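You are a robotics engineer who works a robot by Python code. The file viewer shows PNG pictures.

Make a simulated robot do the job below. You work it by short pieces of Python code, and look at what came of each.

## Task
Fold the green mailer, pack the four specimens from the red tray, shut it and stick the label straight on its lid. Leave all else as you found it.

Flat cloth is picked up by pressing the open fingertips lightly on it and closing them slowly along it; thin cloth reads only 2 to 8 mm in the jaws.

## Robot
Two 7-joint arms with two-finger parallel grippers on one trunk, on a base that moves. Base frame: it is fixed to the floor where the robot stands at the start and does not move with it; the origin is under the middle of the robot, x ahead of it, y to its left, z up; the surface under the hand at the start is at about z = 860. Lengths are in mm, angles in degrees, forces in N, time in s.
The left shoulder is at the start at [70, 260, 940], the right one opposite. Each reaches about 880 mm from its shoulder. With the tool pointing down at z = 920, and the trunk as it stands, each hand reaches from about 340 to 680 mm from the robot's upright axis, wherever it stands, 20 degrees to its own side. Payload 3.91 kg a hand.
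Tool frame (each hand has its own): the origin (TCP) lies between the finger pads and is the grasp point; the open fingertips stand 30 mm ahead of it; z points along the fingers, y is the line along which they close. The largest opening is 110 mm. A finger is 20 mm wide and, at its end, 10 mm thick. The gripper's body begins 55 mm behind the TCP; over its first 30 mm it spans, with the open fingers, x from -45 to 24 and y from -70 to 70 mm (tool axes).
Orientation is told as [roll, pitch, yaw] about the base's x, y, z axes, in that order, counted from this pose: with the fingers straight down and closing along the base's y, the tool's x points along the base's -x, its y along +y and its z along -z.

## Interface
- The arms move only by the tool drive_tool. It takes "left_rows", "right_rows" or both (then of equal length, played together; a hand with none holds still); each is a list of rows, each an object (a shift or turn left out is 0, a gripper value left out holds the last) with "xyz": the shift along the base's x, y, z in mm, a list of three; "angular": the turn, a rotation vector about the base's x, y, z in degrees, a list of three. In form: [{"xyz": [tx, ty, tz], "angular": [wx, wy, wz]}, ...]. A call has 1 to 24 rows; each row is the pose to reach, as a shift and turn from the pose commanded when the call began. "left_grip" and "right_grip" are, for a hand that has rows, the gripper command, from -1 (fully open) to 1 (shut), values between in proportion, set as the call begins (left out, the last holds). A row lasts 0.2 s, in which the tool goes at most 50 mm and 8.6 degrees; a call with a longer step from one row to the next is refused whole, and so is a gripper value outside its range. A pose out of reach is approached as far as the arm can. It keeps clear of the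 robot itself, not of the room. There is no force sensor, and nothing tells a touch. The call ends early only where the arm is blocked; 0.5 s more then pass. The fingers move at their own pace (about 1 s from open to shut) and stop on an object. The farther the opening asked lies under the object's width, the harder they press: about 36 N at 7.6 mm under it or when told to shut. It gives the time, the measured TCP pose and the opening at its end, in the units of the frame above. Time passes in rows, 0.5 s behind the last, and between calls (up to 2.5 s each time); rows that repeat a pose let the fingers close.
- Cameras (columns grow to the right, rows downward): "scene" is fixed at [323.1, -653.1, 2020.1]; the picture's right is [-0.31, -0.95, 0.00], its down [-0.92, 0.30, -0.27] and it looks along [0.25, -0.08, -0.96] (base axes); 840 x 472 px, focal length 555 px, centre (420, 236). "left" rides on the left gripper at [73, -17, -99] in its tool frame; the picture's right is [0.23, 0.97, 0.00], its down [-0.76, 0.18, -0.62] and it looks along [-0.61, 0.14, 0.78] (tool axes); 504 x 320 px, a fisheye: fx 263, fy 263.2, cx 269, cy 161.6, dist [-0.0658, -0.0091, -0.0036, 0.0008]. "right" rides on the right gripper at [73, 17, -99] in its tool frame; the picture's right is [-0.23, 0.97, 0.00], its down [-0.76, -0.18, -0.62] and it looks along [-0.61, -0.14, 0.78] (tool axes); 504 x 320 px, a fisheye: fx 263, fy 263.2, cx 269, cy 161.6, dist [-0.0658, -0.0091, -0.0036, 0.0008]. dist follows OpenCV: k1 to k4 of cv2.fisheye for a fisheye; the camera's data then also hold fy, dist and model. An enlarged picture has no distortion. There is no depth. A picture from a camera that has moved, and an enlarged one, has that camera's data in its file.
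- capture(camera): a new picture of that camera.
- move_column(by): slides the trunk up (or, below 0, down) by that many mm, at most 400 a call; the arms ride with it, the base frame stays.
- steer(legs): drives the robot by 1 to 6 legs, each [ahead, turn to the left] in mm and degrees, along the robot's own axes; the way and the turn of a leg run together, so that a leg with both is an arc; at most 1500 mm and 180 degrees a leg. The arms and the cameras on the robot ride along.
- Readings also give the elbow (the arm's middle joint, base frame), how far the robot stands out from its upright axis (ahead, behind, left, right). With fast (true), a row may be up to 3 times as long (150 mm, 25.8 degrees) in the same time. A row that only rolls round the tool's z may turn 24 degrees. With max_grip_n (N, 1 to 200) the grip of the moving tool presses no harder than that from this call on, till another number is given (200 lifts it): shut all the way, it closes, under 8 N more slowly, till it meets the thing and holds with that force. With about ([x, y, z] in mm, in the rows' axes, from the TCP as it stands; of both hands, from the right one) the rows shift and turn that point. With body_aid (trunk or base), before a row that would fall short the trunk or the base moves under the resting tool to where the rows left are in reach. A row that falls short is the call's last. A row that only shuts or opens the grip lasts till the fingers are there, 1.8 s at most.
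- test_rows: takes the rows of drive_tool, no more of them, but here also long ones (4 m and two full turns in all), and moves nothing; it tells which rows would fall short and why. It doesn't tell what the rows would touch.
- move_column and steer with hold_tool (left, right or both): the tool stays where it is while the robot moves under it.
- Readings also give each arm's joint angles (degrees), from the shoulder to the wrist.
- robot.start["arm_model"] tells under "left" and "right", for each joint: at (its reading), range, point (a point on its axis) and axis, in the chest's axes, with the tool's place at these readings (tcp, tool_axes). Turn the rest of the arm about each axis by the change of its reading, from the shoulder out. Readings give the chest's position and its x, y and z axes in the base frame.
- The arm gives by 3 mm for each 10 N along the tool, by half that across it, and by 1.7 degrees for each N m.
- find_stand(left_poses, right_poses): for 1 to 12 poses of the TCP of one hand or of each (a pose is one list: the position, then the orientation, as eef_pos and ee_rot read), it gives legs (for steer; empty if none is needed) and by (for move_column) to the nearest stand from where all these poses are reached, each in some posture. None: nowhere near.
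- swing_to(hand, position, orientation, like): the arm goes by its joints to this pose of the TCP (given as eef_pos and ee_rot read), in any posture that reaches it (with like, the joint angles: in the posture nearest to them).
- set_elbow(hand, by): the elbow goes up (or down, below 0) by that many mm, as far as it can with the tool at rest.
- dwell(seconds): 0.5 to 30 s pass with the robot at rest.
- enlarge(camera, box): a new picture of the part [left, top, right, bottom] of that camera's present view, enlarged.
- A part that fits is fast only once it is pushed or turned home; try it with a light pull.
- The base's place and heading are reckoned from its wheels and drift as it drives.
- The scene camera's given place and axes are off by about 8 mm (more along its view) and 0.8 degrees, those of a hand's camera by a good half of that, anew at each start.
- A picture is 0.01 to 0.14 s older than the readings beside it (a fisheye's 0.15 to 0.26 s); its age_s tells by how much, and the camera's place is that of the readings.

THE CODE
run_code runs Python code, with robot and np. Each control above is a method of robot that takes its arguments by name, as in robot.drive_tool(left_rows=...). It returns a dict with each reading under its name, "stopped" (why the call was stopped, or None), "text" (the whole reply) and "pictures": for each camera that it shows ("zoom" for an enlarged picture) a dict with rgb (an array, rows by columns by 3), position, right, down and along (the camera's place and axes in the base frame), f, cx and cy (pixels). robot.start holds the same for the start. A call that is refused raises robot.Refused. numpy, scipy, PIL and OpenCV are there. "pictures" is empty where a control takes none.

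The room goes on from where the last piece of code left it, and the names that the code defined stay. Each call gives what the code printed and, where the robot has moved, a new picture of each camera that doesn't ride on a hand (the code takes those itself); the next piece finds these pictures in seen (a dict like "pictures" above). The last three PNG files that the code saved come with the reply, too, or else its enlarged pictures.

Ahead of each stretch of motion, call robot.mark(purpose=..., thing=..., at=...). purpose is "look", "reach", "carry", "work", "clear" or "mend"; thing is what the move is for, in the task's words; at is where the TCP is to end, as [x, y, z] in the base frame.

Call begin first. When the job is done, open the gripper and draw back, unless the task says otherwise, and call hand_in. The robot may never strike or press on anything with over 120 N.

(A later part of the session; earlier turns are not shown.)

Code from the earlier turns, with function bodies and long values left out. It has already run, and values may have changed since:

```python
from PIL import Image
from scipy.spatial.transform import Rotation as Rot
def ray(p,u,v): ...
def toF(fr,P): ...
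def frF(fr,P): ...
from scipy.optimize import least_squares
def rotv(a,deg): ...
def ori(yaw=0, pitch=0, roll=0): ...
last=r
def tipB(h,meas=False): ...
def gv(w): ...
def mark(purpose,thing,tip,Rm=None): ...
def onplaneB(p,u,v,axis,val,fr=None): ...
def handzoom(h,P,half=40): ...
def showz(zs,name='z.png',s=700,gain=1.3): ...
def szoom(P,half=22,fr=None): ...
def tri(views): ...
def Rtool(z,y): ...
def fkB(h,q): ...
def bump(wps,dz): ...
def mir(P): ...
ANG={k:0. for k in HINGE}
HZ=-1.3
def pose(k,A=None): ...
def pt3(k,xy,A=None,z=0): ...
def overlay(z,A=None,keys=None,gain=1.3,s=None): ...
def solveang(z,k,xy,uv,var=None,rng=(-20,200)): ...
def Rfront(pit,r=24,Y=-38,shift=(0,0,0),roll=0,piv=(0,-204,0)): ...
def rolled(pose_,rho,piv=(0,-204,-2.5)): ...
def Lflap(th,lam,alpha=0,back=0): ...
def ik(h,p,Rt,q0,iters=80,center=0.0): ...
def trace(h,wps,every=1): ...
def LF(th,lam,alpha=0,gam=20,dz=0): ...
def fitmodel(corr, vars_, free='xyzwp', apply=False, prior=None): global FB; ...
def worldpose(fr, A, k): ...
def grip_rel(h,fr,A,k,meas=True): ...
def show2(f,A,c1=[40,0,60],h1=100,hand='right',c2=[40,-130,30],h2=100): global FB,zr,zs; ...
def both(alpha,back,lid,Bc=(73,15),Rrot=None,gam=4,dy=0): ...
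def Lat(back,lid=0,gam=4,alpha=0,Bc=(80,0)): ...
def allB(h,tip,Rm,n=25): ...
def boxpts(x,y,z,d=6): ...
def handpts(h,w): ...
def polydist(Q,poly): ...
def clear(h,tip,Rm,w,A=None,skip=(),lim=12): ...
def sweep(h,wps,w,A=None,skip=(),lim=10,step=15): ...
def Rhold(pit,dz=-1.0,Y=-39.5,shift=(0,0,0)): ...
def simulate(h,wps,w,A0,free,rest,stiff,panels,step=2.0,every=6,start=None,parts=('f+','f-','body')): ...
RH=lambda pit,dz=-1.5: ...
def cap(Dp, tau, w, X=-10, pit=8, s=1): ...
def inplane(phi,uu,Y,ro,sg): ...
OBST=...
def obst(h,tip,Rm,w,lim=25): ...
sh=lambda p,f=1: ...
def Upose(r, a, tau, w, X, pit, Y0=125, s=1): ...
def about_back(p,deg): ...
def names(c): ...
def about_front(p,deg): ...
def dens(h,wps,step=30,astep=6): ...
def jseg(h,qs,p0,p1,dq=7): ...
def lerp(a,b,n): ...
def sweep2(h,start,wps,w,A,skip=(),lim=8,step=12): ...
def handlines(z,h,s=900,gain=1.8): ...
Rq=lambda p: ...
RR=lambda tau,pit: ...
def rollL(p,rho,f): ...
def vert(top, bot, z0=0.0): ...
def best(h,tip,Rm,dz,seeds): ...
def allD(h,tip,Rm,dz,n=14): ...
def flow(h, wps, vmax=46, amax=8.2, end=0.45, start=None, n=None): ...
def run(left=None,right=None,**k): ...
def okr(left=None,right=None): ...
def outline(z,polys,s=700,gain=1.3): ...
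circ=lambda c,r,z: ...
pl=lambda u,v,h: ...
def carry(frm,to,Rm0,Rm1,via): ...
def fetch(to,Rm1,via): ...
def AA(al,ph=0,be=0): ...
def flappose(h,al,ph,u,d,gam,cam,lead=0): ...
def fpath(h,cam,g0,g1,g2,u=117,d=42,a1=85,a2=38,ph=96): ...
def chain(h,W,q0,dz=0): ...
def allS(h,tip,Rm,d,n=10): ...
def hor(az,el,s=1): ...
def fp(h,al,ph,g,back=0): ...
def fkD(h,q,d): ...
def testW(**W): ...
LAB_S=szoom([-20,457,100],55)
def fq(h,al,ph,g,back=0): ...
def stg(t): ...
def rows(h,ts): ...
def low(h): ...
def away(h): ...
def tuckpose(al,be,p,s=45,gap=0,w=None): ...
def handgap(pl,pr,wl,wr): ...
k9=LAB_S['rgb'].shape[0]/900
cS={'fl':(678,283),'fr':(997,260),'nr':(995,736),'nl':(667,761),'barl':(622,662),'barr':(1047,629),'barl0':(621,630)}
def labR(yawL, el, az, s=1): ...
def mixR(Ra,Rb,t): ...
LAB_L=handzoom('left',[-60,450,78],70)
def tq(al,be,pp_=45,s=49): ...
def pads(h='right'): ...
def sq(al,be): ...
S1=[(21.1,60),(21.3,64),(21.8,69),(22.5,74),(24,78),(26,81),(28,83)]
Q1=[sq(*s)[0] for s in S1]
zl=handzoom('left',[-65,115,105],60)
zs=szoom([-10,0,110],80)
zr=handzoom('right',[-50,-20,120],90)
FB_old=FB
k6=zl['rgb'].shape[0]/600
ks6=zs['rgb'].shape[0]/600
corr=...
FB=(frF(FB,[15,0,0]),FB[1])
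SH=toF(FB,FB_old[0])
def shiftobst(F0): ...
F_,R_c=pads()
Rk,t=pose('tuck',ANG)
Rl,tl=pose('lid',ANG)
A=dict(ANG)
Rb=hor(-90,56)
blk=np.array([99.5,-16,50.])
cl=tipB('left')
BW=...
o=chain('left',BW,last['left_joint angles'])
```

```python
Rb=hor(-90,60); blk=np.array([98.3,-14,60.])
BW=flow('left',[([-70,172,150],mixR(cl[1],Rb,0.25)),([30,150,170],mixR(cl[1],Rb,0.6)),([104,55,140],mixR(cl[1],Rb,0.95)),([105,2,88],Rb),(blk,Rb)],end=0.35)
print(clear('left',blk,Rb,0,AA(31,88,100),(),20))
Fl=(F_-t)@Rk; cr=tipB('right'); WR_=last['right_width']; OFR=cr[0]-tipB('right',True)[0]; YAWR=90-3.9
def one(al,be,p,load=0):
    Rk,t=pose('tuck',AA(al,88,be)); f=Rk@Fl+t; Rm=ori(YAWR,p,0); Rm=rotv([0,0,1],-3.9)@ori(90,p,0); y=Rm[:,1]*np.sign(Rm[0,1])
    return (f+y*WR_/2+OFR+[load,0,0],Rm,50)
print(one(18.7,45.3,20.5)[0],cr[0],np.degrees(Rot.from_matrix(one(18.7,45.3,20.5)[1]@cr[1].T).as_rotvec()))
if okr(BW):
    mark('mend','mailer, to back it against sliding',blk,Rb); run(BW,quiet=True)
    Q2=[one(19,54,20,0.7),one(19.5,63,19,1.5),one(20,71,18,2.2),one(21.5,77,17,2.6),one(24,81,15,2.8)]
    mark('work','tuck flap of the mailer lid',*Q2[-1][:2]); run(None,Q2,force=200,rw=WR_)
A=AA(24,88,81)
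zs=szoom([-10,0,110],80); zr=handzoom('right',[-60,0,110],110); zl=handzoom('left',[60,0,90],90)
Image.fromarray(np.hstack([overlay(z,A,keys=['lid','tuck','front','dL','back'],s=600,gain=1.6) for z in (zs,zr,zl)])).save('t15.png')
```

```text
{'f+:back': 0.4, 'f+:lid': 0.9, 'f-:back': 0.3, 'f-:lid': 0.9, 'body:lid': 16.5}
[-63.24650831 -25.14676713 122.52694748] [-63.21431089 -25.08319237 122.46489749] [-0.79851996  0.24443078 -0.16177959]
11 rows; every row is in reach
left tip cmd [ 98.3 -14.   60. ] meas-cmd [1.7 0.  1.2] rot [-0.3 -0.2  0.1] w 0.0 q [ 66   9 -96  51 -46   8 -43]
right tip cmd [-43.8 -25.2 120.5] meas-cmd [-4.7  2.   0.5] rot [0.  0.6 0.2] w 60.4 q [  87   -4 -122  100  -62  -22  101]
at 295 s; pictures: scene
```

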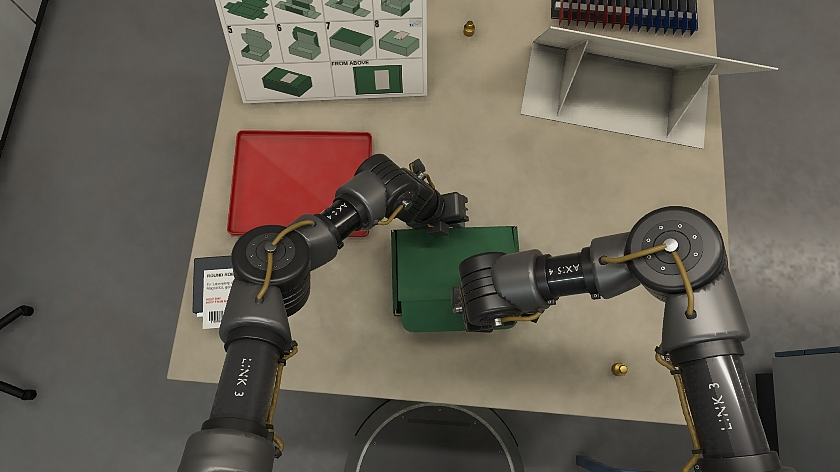

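View /workdir/runs/start0/t15.png

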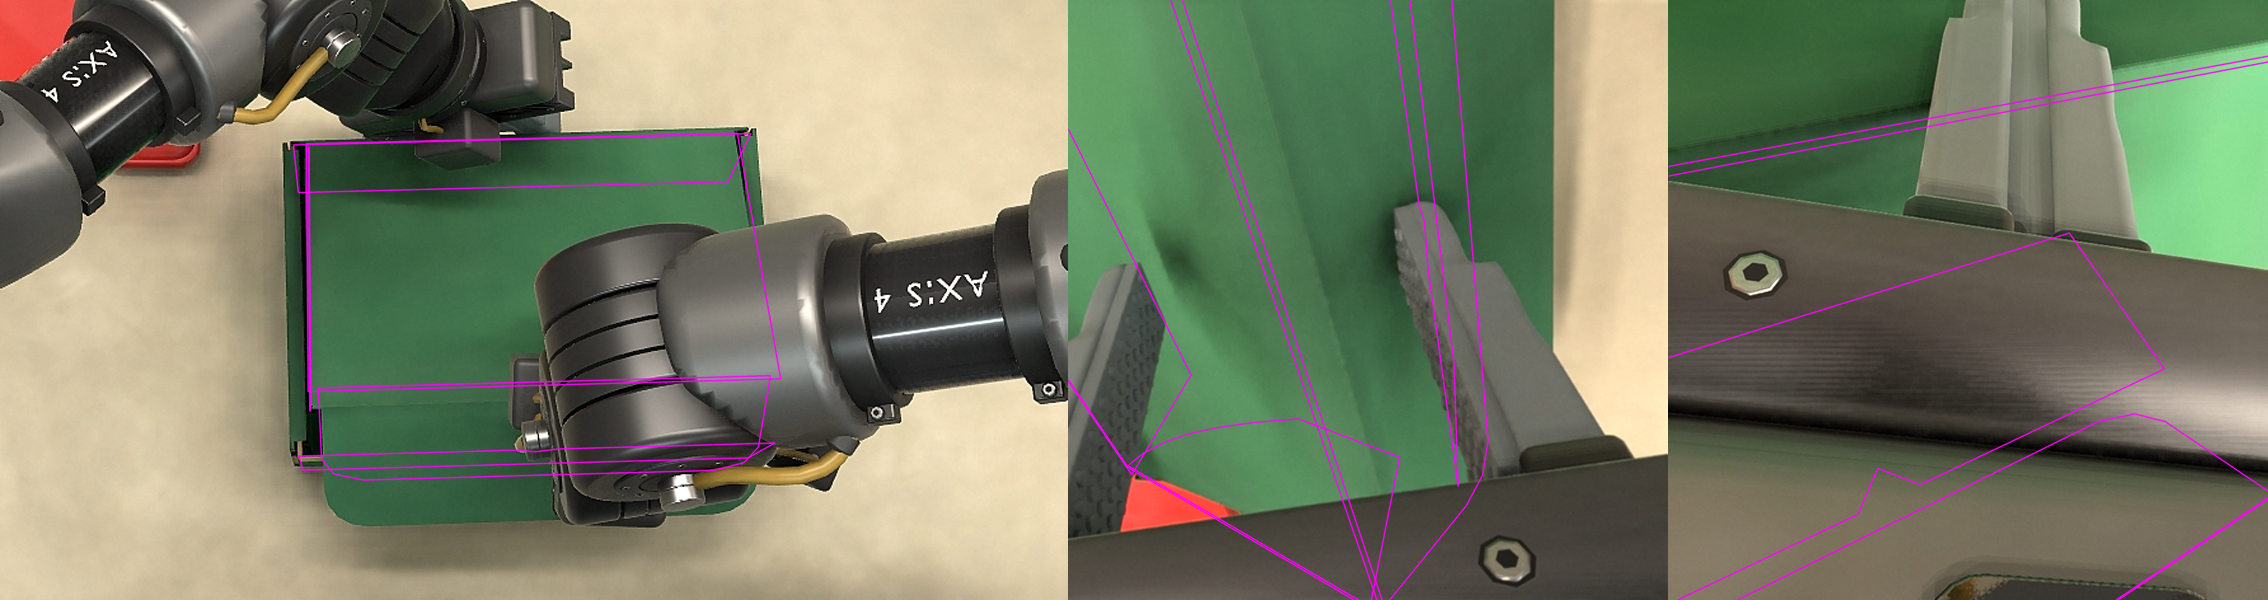

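```python
ks6=zs['rgb'].shape[0]/600; kr6=zr['rgb'].shape[0]/600
ANG.update(AA(17,88,52))
corr=[(zs,ks6,'lid',(157,116),(306,143)),(zs,ks6,'lid',(157,-116),(737,131)),(zs,ks6,'tuck',(386,90),(365,526)),(zs,ks6,'tuck',(386,-90),(712,517)),(zs,ks6,'lid',(314,116),(313,407))]
fr,A=fitmodel(corr,['lid','tuck'],free='xw'); print('alpha',180-A['back']-A['lid'])
F0=FB; FB=fr
F_,R_c=pads(); Rk,t=pose('tuck',A); Rl,tl=pose('lid',A); print(F_,R_c,(F_-t)@Rk-[314.5,0,HZ],(R_c-tl)@Rl-[314.5,0,HZ])
zq=handzoom('right',[-75,-20,105],45); zw=szoom([-70,105,90],30)
Image.fromarray(np.hstack([overlay(z,A,keys=['lid','tuck','front'],s=600,gain=1.6) for z in (zw,zr,zq)])).save('t16.png'); FB=F0
```

```text
{'x': 1.0, 'w': -0.0, 'lid': 78.4, 'tuck': 56.0} res [0.6 0.2 0.2 1.7 1.8]
alpha 16.616325025064924
[-78.63301042 -21.31833152 113.53207057] [-20.24930582 -25.04345248 128.55293976] [ 15.53215374 -21.31833152  -3.810426  ] [-39.80855253 -25.04345248 -20.34011634]
at 295 s; pictures: none, as the robot has not moved
```

View /workdir/runs/start0/t16.png

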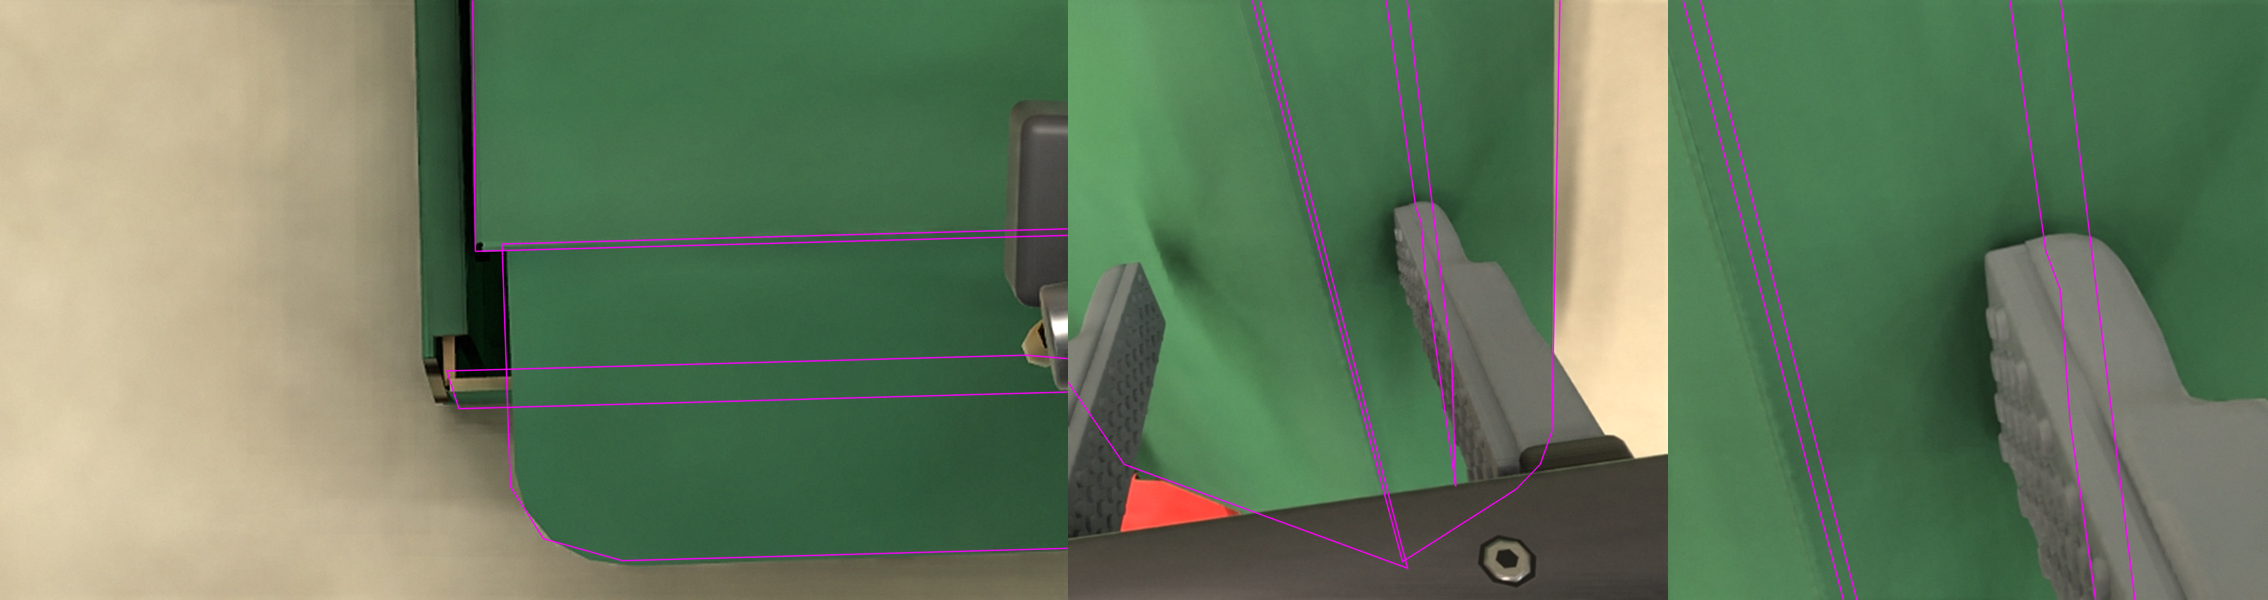

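```python
F0=FB; FB=fr; ANG.update(A); shiftobst(F0); WP=100; YP=-22
def padq(X,z,p,w=None,off=(0,-1.5,-1.3)):
    Rm=ori(90,p,0); y=Rm[:,1]*np.sign(Rm[0,1]); return (np.array([X,YP,z])+y*(w or WP)/2+off,Rm,50)
U=[padq(-100,119,16),padq(-118,130,20),padq(-136,130,24),padq(-144,124,26)]
print([u[0].round().tolist() for u in U],tipB('right')[0])
tst=U+[padq(-140,98,26),padq(-113,120,25),padq(-98,110,24),padq(-66,88,21),padq(-66,84,8),padq(-72,84,3)]
print([round(x[2]) for x in chain('right',tst,last['right_joint angles'])],[handgap(tipB('left'),x,0,WP) for x in tst])
if okr(None,tst):
    mark('mend','tuck flap of the mailer lid',*U[-1][:2]); run(None,U,rw=WP)
zs=szoom([-40,0,110],80); zr=handzoom('right',[-100,0,110],100)
A=AA(18,88,30)
Image.fromarray(np.hstack([overlay(z,A,keys=['lid','tuck'],s=700,gain=1.6) for z in (zs,zr)])).save('t17.png')
```

```text
[[-52.0, -24.0, 131.0], [-71.0, -24.0, 146.0], [-90.0, -24.0, 149.0], [-99.0, -24.0, 145.0]] [-44.76198031 -25.22073757 120.4946495 ]
[19, 16, 13, 11, 12, 15, 17, 20, 20, 20] [52, 74, 94, 103, 96, 72, 56, 31, 25, 26]
11 rows; every row is in reach
left tip cmd [ 97.3 -14.   60. ] meas-cmd [ 2.5 -0.6  0.1] rot [-0.2 -0.1  0. ] w 0.0 q [ 66   9 -96  52 -46   8 -43]
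right tip cmd [-99.1 -23.5 144.6] meas-cmd [1.1 1.4 1.3] rot [ 0.1 -0.  -0.2] w 100.6 q [  88  -12 -126  116  -74  -39  126]
at 296 s; pictures: scene, t17.png
```

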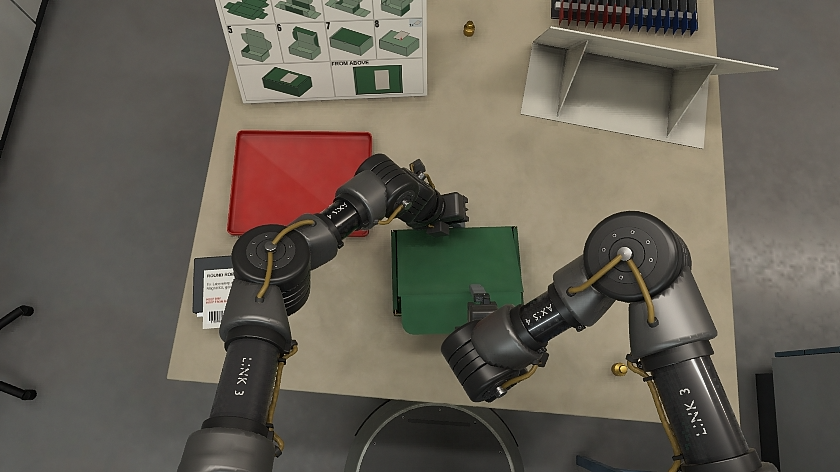

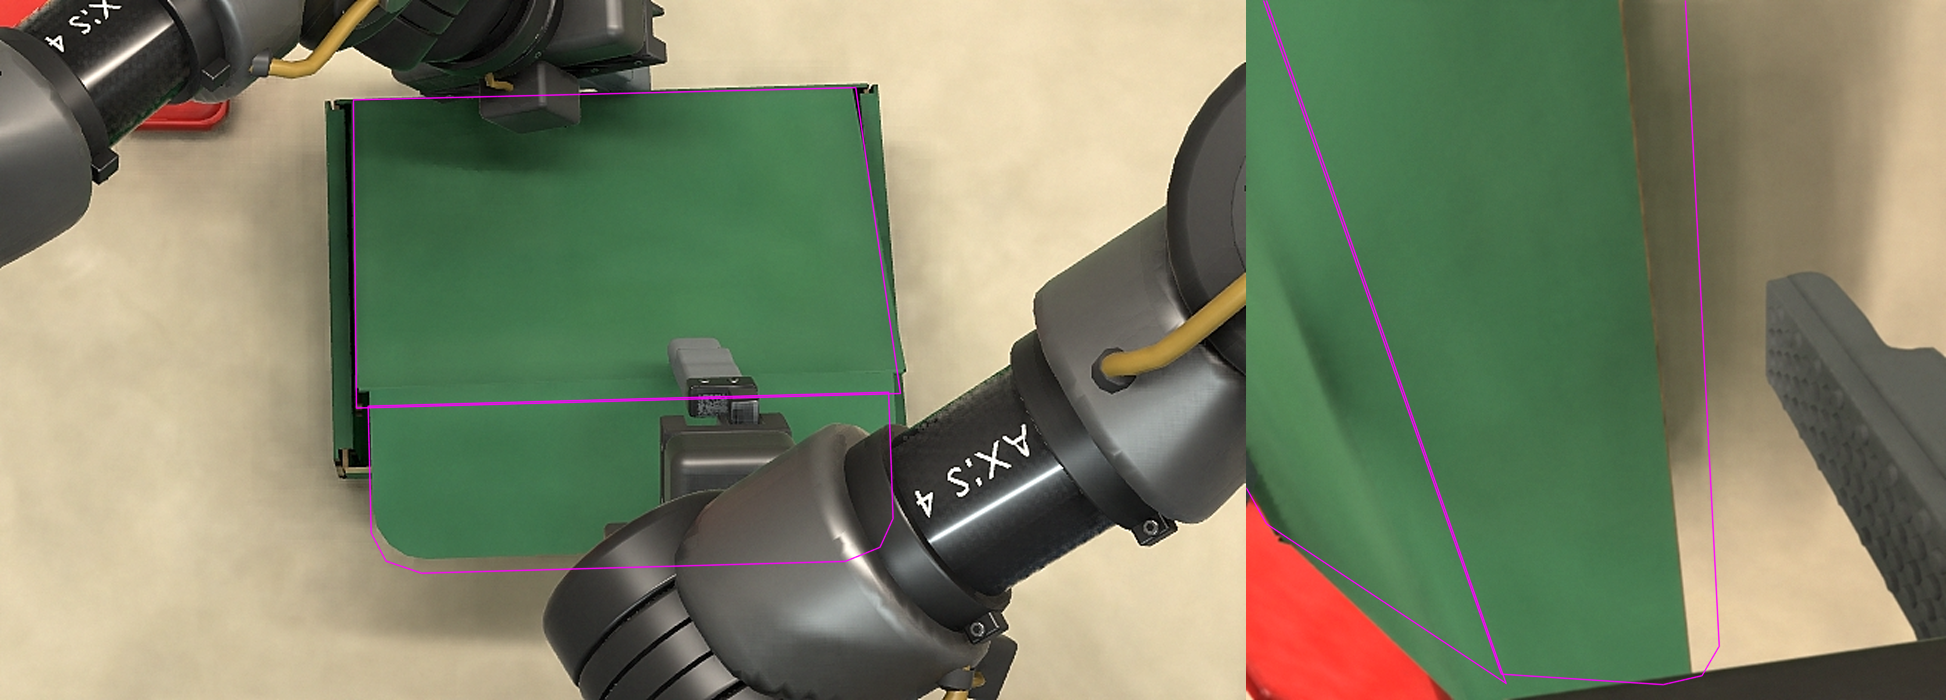

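View /workdir/runs/start0/t17.png

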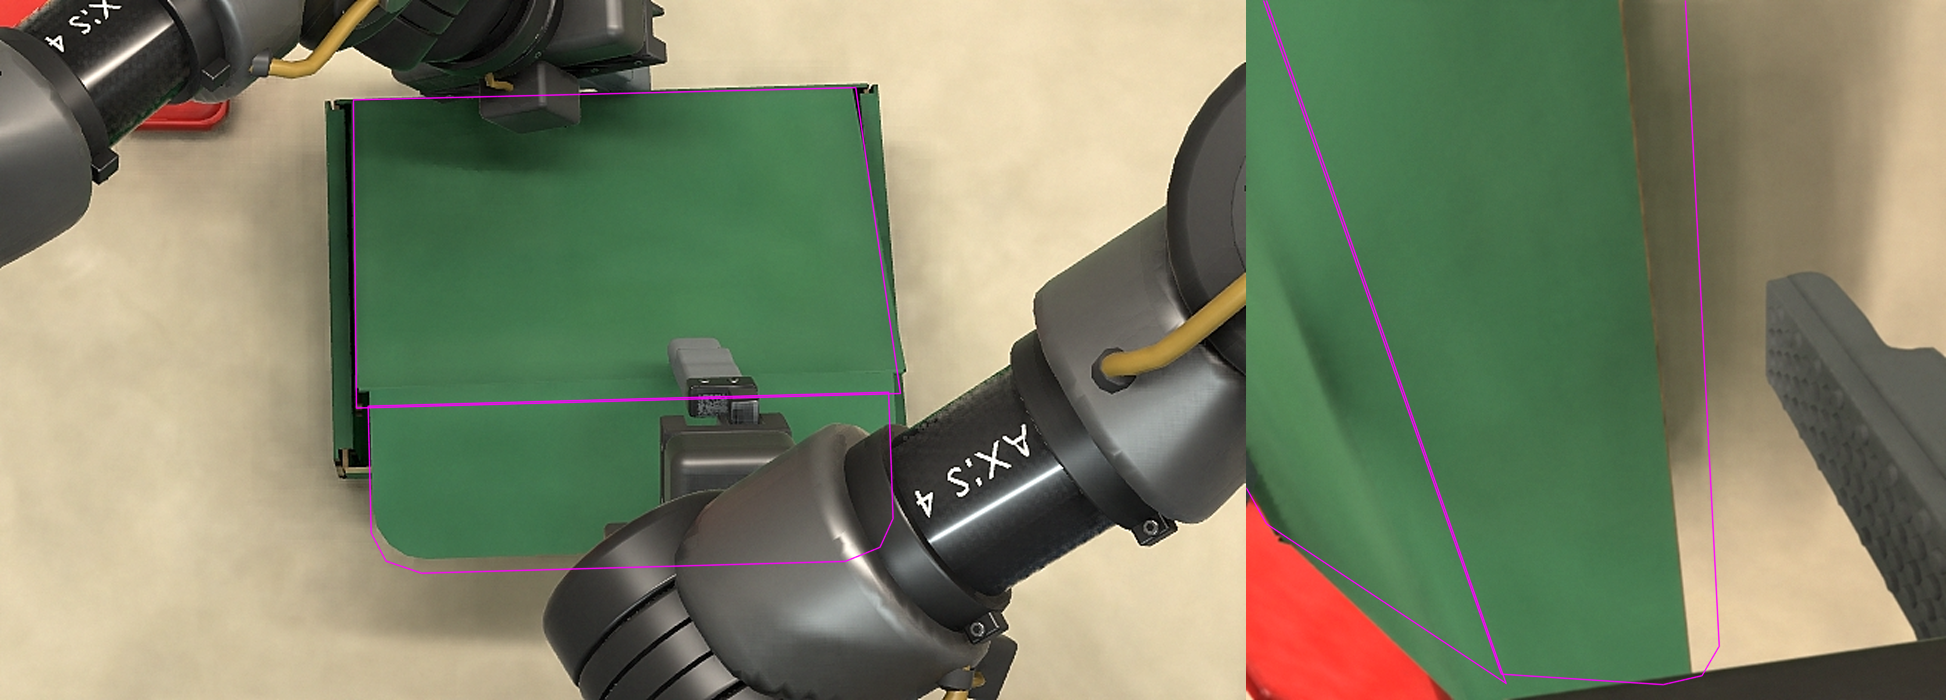

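```python
ks7=zs['rgb'].shape[0]/700; kr7=zr['rgb'].shape[0]/700
def linefit(obs,x0):
    # obs: (view,scale,panel,x along blank,uv): the ray must meet that crosswise line
    def res(v):
        A=AA(v[0],88,v[1]); out=[]
        for z,k,pan,xx,uv in obs:
            o,d=ray(z,uv[0]*k,uv[1]*k); o=toF(FB,o); d=d@FB[1]; P=pt3(pan,(xx,0),A,HZ-1.0); n=np.array([d[2],0,-d[0]]); out.append((P-o)@n/np.linalg.norm(n))
        return out
    s=least_squares(res,x0); print(s.x.round(1),np.round(s.fun,1)); return s.x
al,be=linefit([(zs,ks7,'lid',314.5,(360,390)),(zs,ks7,'lid',314.5,(903,372)),(zs,ks7,'tuck',386,(430,557)),(zs,ks7,'tuck',386,(570,554)),(zr,kr7,'tuck',386,(382,100)),(zr,kr7,'tuck',386,(440,620))],[24,35])
ANG.update(AA(al,88,be)); E=pt3('tuck',(386,0),ANG,HZ); print(E)
def edge(al,be,p,ov=9,load=0):
    E=pt3('tuck',(386,0),AA(al,88,be),HZ); pr=np.radians(p); P=E+ov*np.array([np.sin(pr),0,-np.cos(pr)])-(1.0-load)*np.array([np.cos(pr),0,np.sin(pr)])
    return padq(P[0],P[2],p,off=(-0.5,-1.5,-1.3))
def reargap(w_,al):
    y=w_[1][:,1]*np.sign(w_[1][0,1]); r=w_[0]-[-0.5,-1.5,-1.3]+y*WP/2; Rl,tl=pose('lid',AA(al,88,0)); q=(r-tl)@Rl; return round(-q[2]-2.6,1),round(q[0]-157,0)
for a,b,p in ((al,be,20),(al+1,be+10,18),(al+3,55,17),(30,68,17),(32,80,18),(33,90,19),(33,98,20),(33,103,21)):
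    w_=edge(a,b,p); print(round(a),round(b),p,w_[0].round(),reargap(w_,a),pt3('tuck',(386,0),AA(a,88,b),HZ).round())
```

```text
[23.6 37.8] [-1.2  0.3  0.4 -0.   1.  -0.5]
[-126.90990254    0.          120.9753647 ]
24 38 20 [-78. -24. 128.] (np.float64(16.6), np.float64(136.0)) [-127.    0.  121.]
25 48 18 [-73. -24. 118.] (np.float64(6.1), np.float64(127.0)) [-122.    0.  113.]
27 55 17 [-68. -24. 116.] (np.float64(1.9), np.float64(121.0)) [-117.    0.  112.]
30 68 17 [-57. -24. 115.] (np.float64(-1.3), np.float64(110.0)) [-106.    0.  110.]
32 80 18 [-46. -24. 111.] (np.float64(-1.7), np.float64(99.0)) [-95.   0. 106.]
33 90 19 [-36. -24. 107.] (np.float64(-0.3), np.float64(89.0)) [-84.   0. 101.]
33 98 20 [-27. -24. 103.] (np.float64(1.5), np.float64(81.0)) [-76.   0.  96.]
33 103 21 [-21. -24. 102.] (np.float64(3.8), np.float64(76.0)) [-70.   0.  94.]
at 296 s; pictures: none, as the robot has not moved
```

```python
E1=[padq(-135,112,24),edge(al,be,24,9,-1),edge(al+1.2,be+8,23,9,0.7),edge(27,56,22,9,1.2),edge(29.5,66,22,9,1.6),edge(31.5,75,22,9,2),edge(32.5,83,23,9,2)]
print([reargap(e,a)[0] for e,a in zip(E1,(al,al,al+1.2,27,29.5,31.5,32.5))])
mark('work','tuck flap of the mailer lid',*E1[-1][:2]); run(None,E1)
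zs=szoom([-40,0,110],80); zr=handzoom('right',[-80,0,110],100)
A=AA(32.5,88,83)
Image.fromarray(np.hstack([overlay(z,A,keys=['lid','tuck'],s=700,gain=1.6) for z in (zs,zr)])).save('t18.png')
```

```text
[np.float64(17.5), np.float64(21.2), np.float64(15.3), np.float64(9.1), np.float64(6.5), np.float64(5.5), np.float64(5.9)]
left tip cmd [ 97.3 -14.   60. ] meas-cmd [ 2.3 -0.7  0.2] rot [-0.3 -0.1  0. ] w 0.0 q [ 66   9 -96  52 -46   8 -43]
right tip cmd [-41.6 -23.5 115.2] meas-cmd [1.  2.3 0.3] rot [-0.2 -0.1 -0.1] w 100.6 q [  85   -6 -124  102  -63  -34  103]
at 298 s; pictures: scene, t18.png
```

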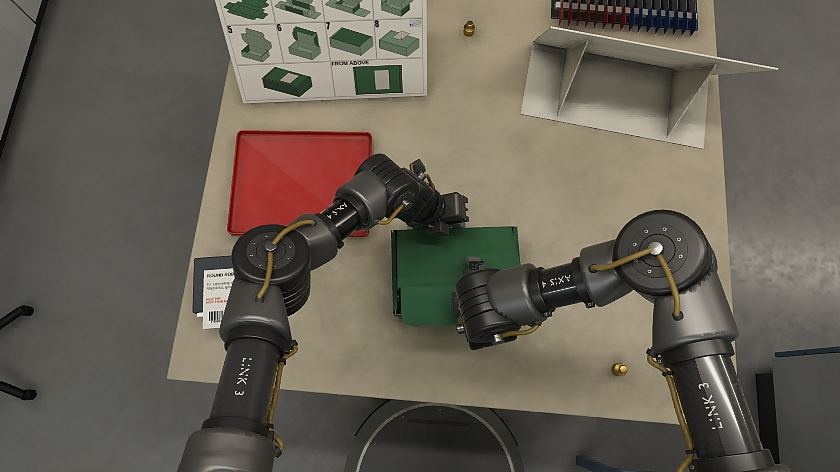

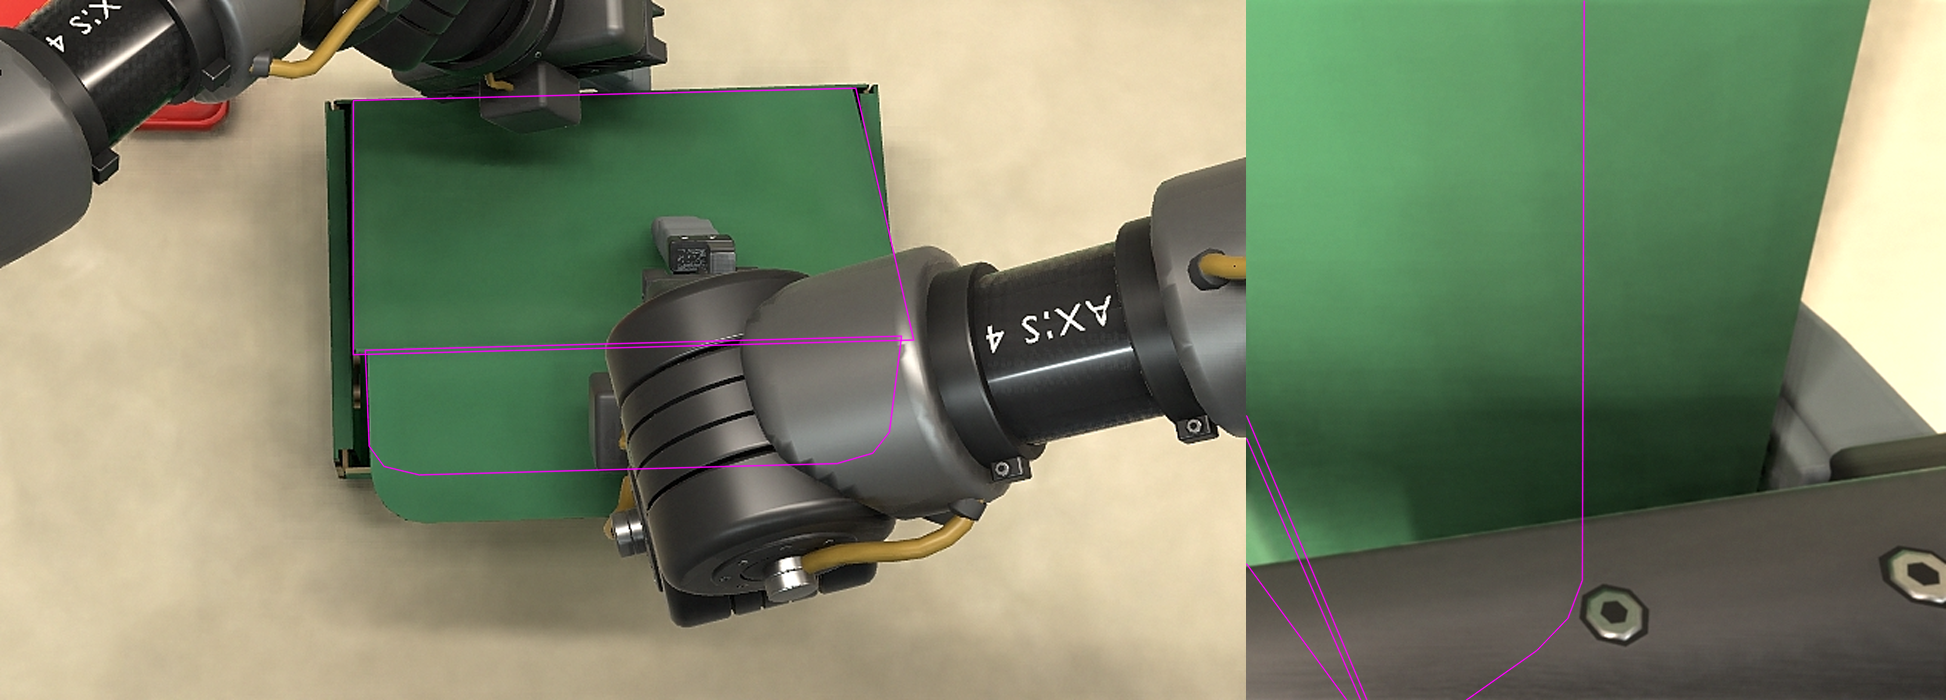

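```python
al,be=linefit([(zs,ks7,'lid',314.5,(360,352)),(zs,ks7,'lid',314.5,(910,340)),(zs,ks7,'tuck',386,(425,521)),(zs,ks7,'tuck',386,(600,517)),(zr,kr7,'tuck',386,(622,10)),(zr,kr7,'tuck',386,(520,470))],[33,38])
ANG.update(AA(al,88,be)); E=pt3('tuck',(386,0),ANG,HZ); F_,R_c=pads(); zt=tipB('right',True)[1][:,2]; print(E,F_,R_c,'along',(F_-E)@zt,'gap',np.cross(F_-E,zt)[1])
WP=109
for a,b,p in ((al,be,-6),(33,46,-2),(33,55,2),(33,66,6),(33,78,10),(33,90,11),(33,98,11),(33,103,11)):
    w_=edge(a,b,p,8); print(round(a),round(b),p,w_[0].round(),reargap(w_,a),pt3('tuck',(386,0),AA(a,88,b),HZ).round(),handgap(tipB('left'),w_,0,WP))
```

```text
[32.7 40.9] [-0.9 -2.   1.8  1.5  0.3 -0.6]
[-116.52507788    0.          150.42233632] [-86.94711529 -21.26053946  95.77108646] [  5.58701308 -21.20474227 135.23995993] along 61.94918443583005 gap 5.764730162452814
33 41 -6 [-65. -24. 136.] (np.float64(-6.7), np.float64(111.0)) [-117.    0.  150.] 52
33 46 -2 [-62. -24. 134.] (np.float64(-4.0), np.float64(110.0)) [-115.    0.  145.] 52
33 55 2 [-58. -24. 127.] (np.float64(-4.5), np.float64(105.0)) [-112.    0.  134.] 50
33 66 6 [-52. -24. 119.] (np.float64(-4.9), np.float64(98.0)) [-105.    0.  122.] 46
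33 78 10 [-42. -24. 111.] (np.float64(-3.4), np.float64(88.0)) [-96.   0. 111.] 39
33 90 11 [-31. -24. 102.] (np.float64(-3.5), np.float64(74.0)) [-84.   0. 101.] 31
33 98 11 [-22. -24.  97.] (np.float64(-2.8), np.float64(64.0)) [-76.   0.  96.] 26
33 103 11 [-16. -24.  95.] (np.float64(-1.7), np.float64(58.0)) [-70.   0.  94.] 24
at 298 s; pictures: none, as the robot has not moved
```

```python
E2=[edge(al,be,p,ov,ld) for p,ov,ld in ((18,50,-6),(12,36,-6),(6,21,-6),(0,9,-5),(-1.5,8,-1))]
P2=[(32.7,47,1,0),(32.7,55,5,0.7),(32.7,64,8.5,1.3),(32.7,73,11.5,1.8)]
E2+=[edge(a,b,p,7.5,ld) for a,b,p,ld in P2]
print([reargap(e,32.7)[0] for e in E2])
if okr(None,E2):
    mark('work','tuck flap of the mailer lid',*E2[-1][:2]); run(None,E2,rw=WP)
zs=szoom([-40,0,110],80); zr=handzoom('right',[-80,0,110],100)
A=AA(32.7,88,73)
Image.fromarray(np.hstack([overlay(z,A,keys=['lid','tuck'],s=700,gain=1.6) for z in (zs,zr)])).save('t19.png')
```

```text
[np.float64(-0.7), np.float64(-1.8), np.float64(-0.6), np.float64(0.1), np.float64(0.6), np.float64(0.1), np.float64(0.7), np.float64(0.8), np.float64(1.5)]
9 rows; every row is in reach
left tip cmd [ 97.3 -14.   60. ] meas-cmd [ 1.  -0.6 -0. ] rot [-0.3 -0.2  0. ] w 0.0 q [ 67   9 -98  52 -44   9 -42]
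right tip cmd [-45.2 -23.5 116.6] meas-cmd [-1.6  2.1  3.6] rot [-0.2 -0.3  0.1] w 109.7 q [  87   -4 -122   98  -60  -19   95]
at 301 s; pictures: scene, t19.png
```

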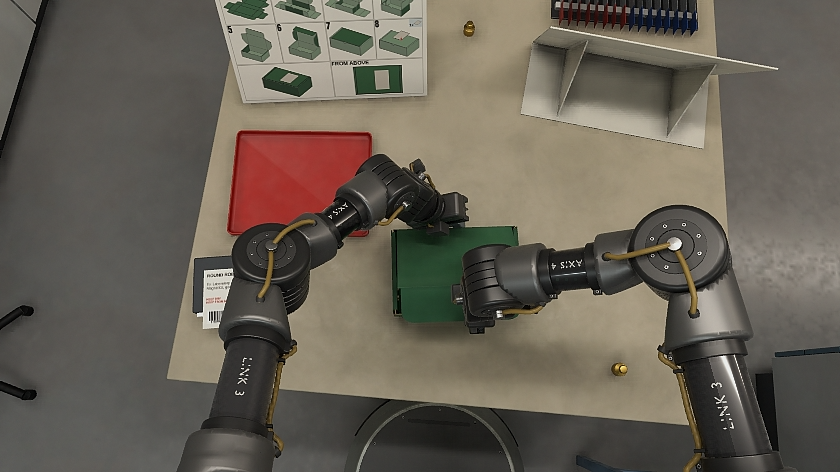

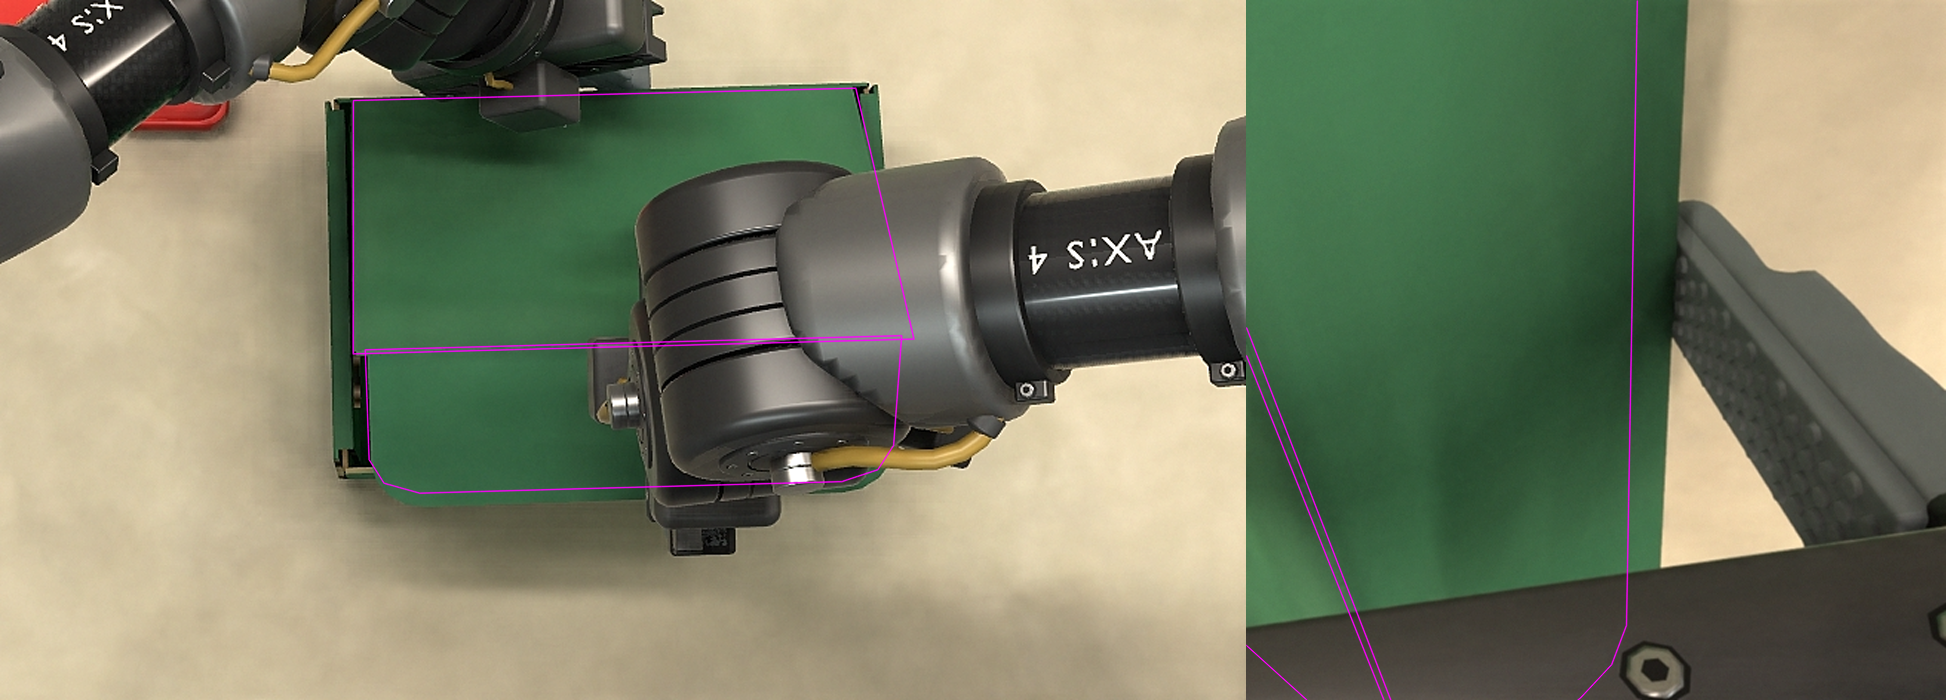

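```python
al,be=linefit([(zs,ks7,'lid',314.5,(360,352)),(zs,ks7,'lid',314.5,(600,346)),(zs,ks7,'tuck',386,(425,505)),(zs,ks7,'tuck',386,(640,499)),(zr,kr7,'tuck',386,(441,20)),(zr,kr7,'tuck',386,(416,550))],[33,68])
ANG.update(AA(al,88,be)); E=pt3('tuck',(386,0),ANG,HZ); F_,R_c=pads(); zt=tipB('right',True)[1][:,2]; Rl,tl=pose('lid',ANG)
print(E,F_,R_c,'along',(F_-E)@zt,'gap',np.cross(F_-E,zt)[1],'rear',((R_c-tl)@Rl)[2])
zw=handzoom('right',[-100,-22,112],25); showz([zw],'t20.png',600,1.5)
```

```text
[32.3 67.7] [-0.2 -0.3  0.5  0.5  0.2 -0.9]
[-104.66432974    0.          118.28850541] [-100.45881324  -21.62496508  109.01761714] [  6.92237106 -21.26695533 131.45069735] along 9.997331889687816 gap 2.2206817521169793 rear -5.9632376123623
at 301 s; pictures: t20.png
```

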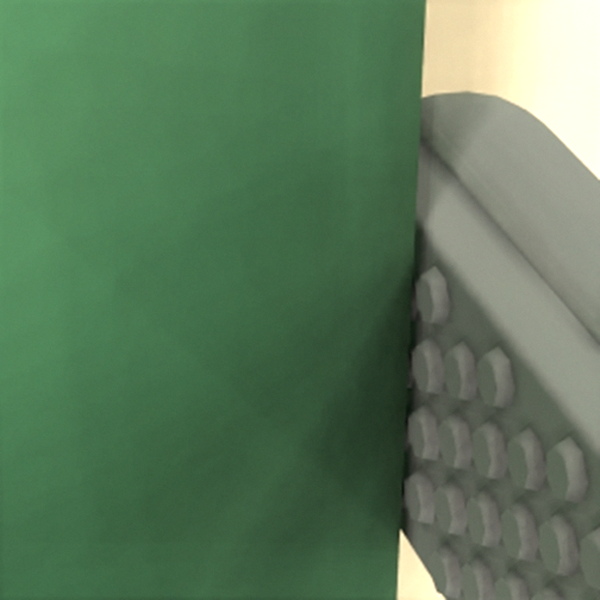

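```python
E3=[edge(32.7,b,p,8.5,ld) for b,p,ld in ((81,13,2.5),(89,13.5,3),(96,13.5,3.2),(101,13,3.4),(104,13,3.4))]
mark('work','tuck flap of the mailer lid',*E3[-1][:2]); run(None,E3)
zs=szoom([-40,0,110],80); zr=handzoom('right',[-70,-10,100],80)
A=AA(32.7,88,104)
Image.fromarray(np.hstack([overlay(z,A,keys=['lid','tuck'],s=700,gain=1.6) for z in (zs,zr)])).save('t21.png')
```

```text
left tip cmd [ 97.3 -14.   60. ] meas-cmd [ 2.4 -0.4  1. ] rot [-0.3 -0.2  0.1] w 0.0 q [ 67   9 -98  52 -44   9 -42]
right tip cmd [-11.9 -23.5  96. ] meas-cmd [0.4 2.3 2.2] rot [-0.2 -0.4  0.3] w 109.9 q [  85   -4 -124   89  -56  -18   88]
at 302 s; pictures: scene, t21.png
```

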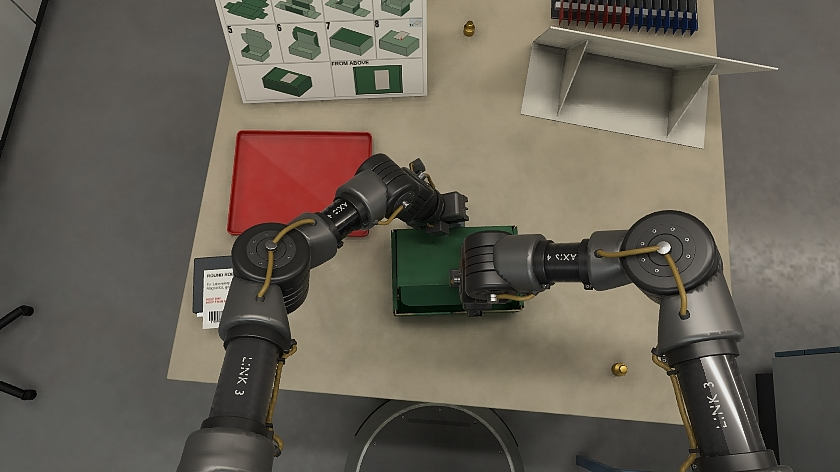

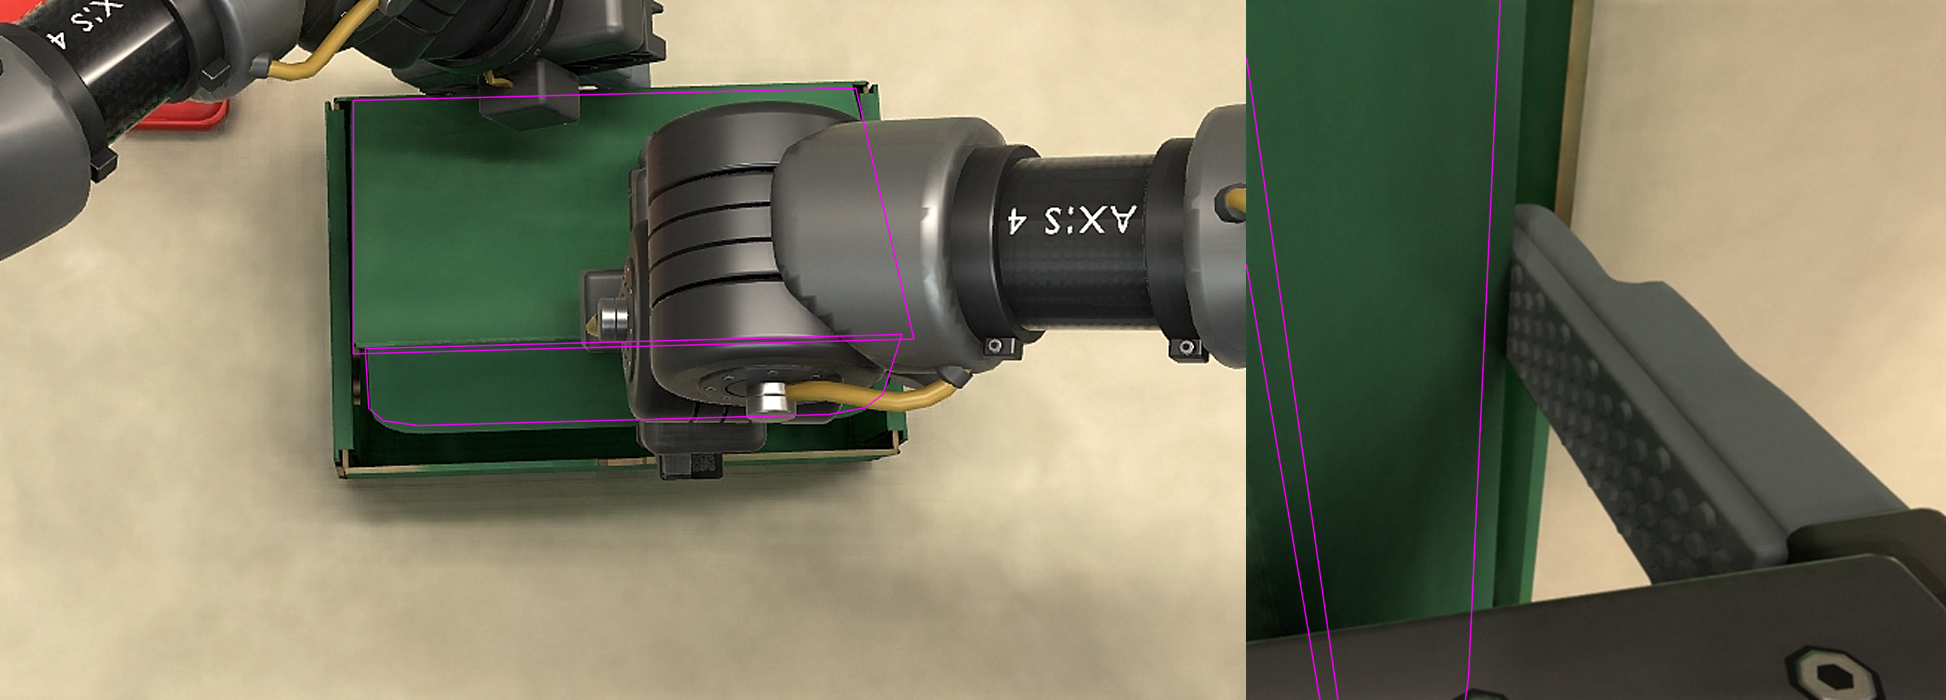

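```python
C1=[padq(-65,84,11),padq(-65.5,81.5,9),padq(-66.5,79.5,6.5),padq(-68,78,4),padq(-71,77.5,2.3)]
mark('work','lid of the mailer',*C1[-1][:2]); run(None,C1)
F_,R_c=pads(); print(F_,R_c,np.degrees(np.arctan2(R_c[2]-76.7,86.7-R_c[0])))
zs=szoom([-40,0,110],80); zr=handzoom('right',[-70,-10,90],80)
A=AA(15,88,95)
Image.fromarray(np.hstack([overlay(z,A,keys=['lid'],s=700,gain=1.6) for z in (zs,zr)])).save('t22.png')
```

```text
left tip cmd [ 97.3 -14.   60. ] meas-cmd [ 2.4 -0.3  0.5] rot [-0.3 -0.3  0. ] w 0.0 q [ 67   9 -98  52 -44   9 -42]
right tip cmd [-16.5 -23.5  78.4] meas-cmd [0.1 1.6 5.1] rot [ 0.1 -1.8  0.2] w 109.9 q [  83   -5 -122   80  -57   -6   81]
[-71.282318   -22.13153108  79.54804351] [ 38.33544653 -21.66839508  87.40560067] 12.48129658553867
at 303 s; pictures: scene, t22.png
```

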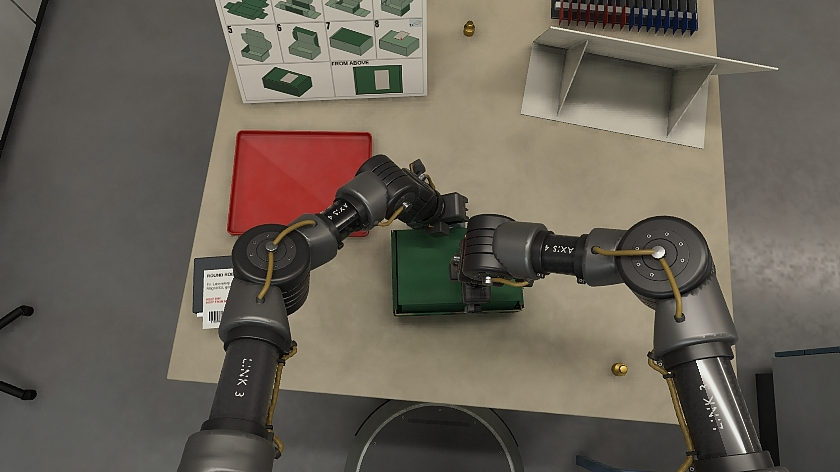

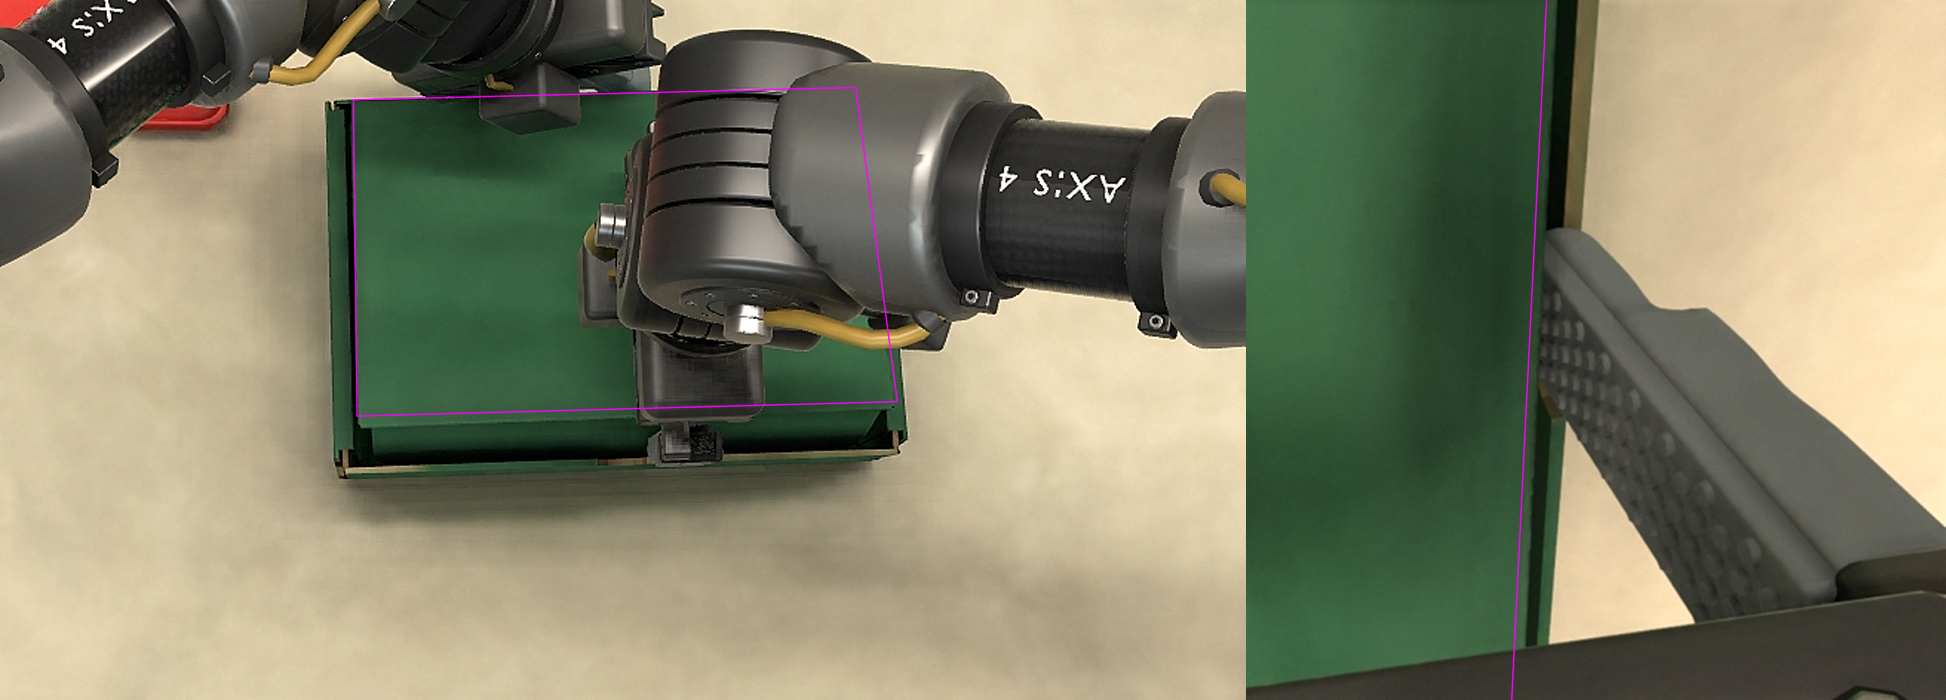

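```python
kL=LAB_L['rgb'].shape[0]/900
print(tri([(LAB_S,667*k9,761*k9),(LAB_L,445*kL,378*kL)]),tri([(LAB_S,622*k9,662*k9),(LAB_L,503*kL,153*kL)]),tri([(LAB_S,995*k9,736*k9),(LAB_L,408*kL,675*kL)]))
def lray(uv,P0,P1):
    o,d=ray(LAB_L,uv[0]*kL,uv[1]*kL); o=toF(FB,o); d=d@FB[1]; n=np.cross(P1-P0,[0,0,1]); return (o+d*((P0-o)@n)/(d@n)).round(1)
ZL=74; P={k:onplaneB(LAB_S,u*k9,v*k9,2,ZL) for k,(u,v) in cS.items()}
print({k:np.round(p,1).tolist() for k,p in P.items()},np.linalg.norm(P['fl']-P['nl']),np.linalg.norm(P['fl']-P['fr']))
print('near edge',[lray(uv,P['nl'],P['nr']) for uv in ((445,378),(428,520),(409,665))])
print('left edge',[lray(uv,P['nl'],P['fl']) for uv in ((445,378),(487,260),(520,150),(563,5))])
print('cam',toF(FB,LAB_L['position']))
```

```text
[-100.63652212  493.53407774   71.89627147] [-77.27999935 505.71188885  72.47141586] [-90.44825571 423.8350405   68.48983449]
{'fl': [12.8, 497.8, 74.0], 'fr': [16.4, 421.7, 74.0], 'nr': [-97.6, 415.9, 74.0], 'nl': [-101.3, 492.1, 74.0], 'barl': [-77.9, 504.3, 74.0], 'barr': [-72.9, 405.1, 74.0], 'barl0': [-70.4, 505.1, 74.0]} 114.25512846128542 76.20765164176024
near edge [array([-101.5,  495.1,   72.3]), array([-100.5,  474.8,   72.4]), array([-99.2, 447.8,  72.3])]
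left edge [array([-97.6, 492.2,  71.9]), array([-75.7, 493.3,  72.7]), array([-52.6, 494.5,  72.8]), array([-16.8, 496.3,  73. ])]
cam [-227.51661905  586.33386663   85.40683024]
at 303 s; pictures: none, as the robot has not moved
```

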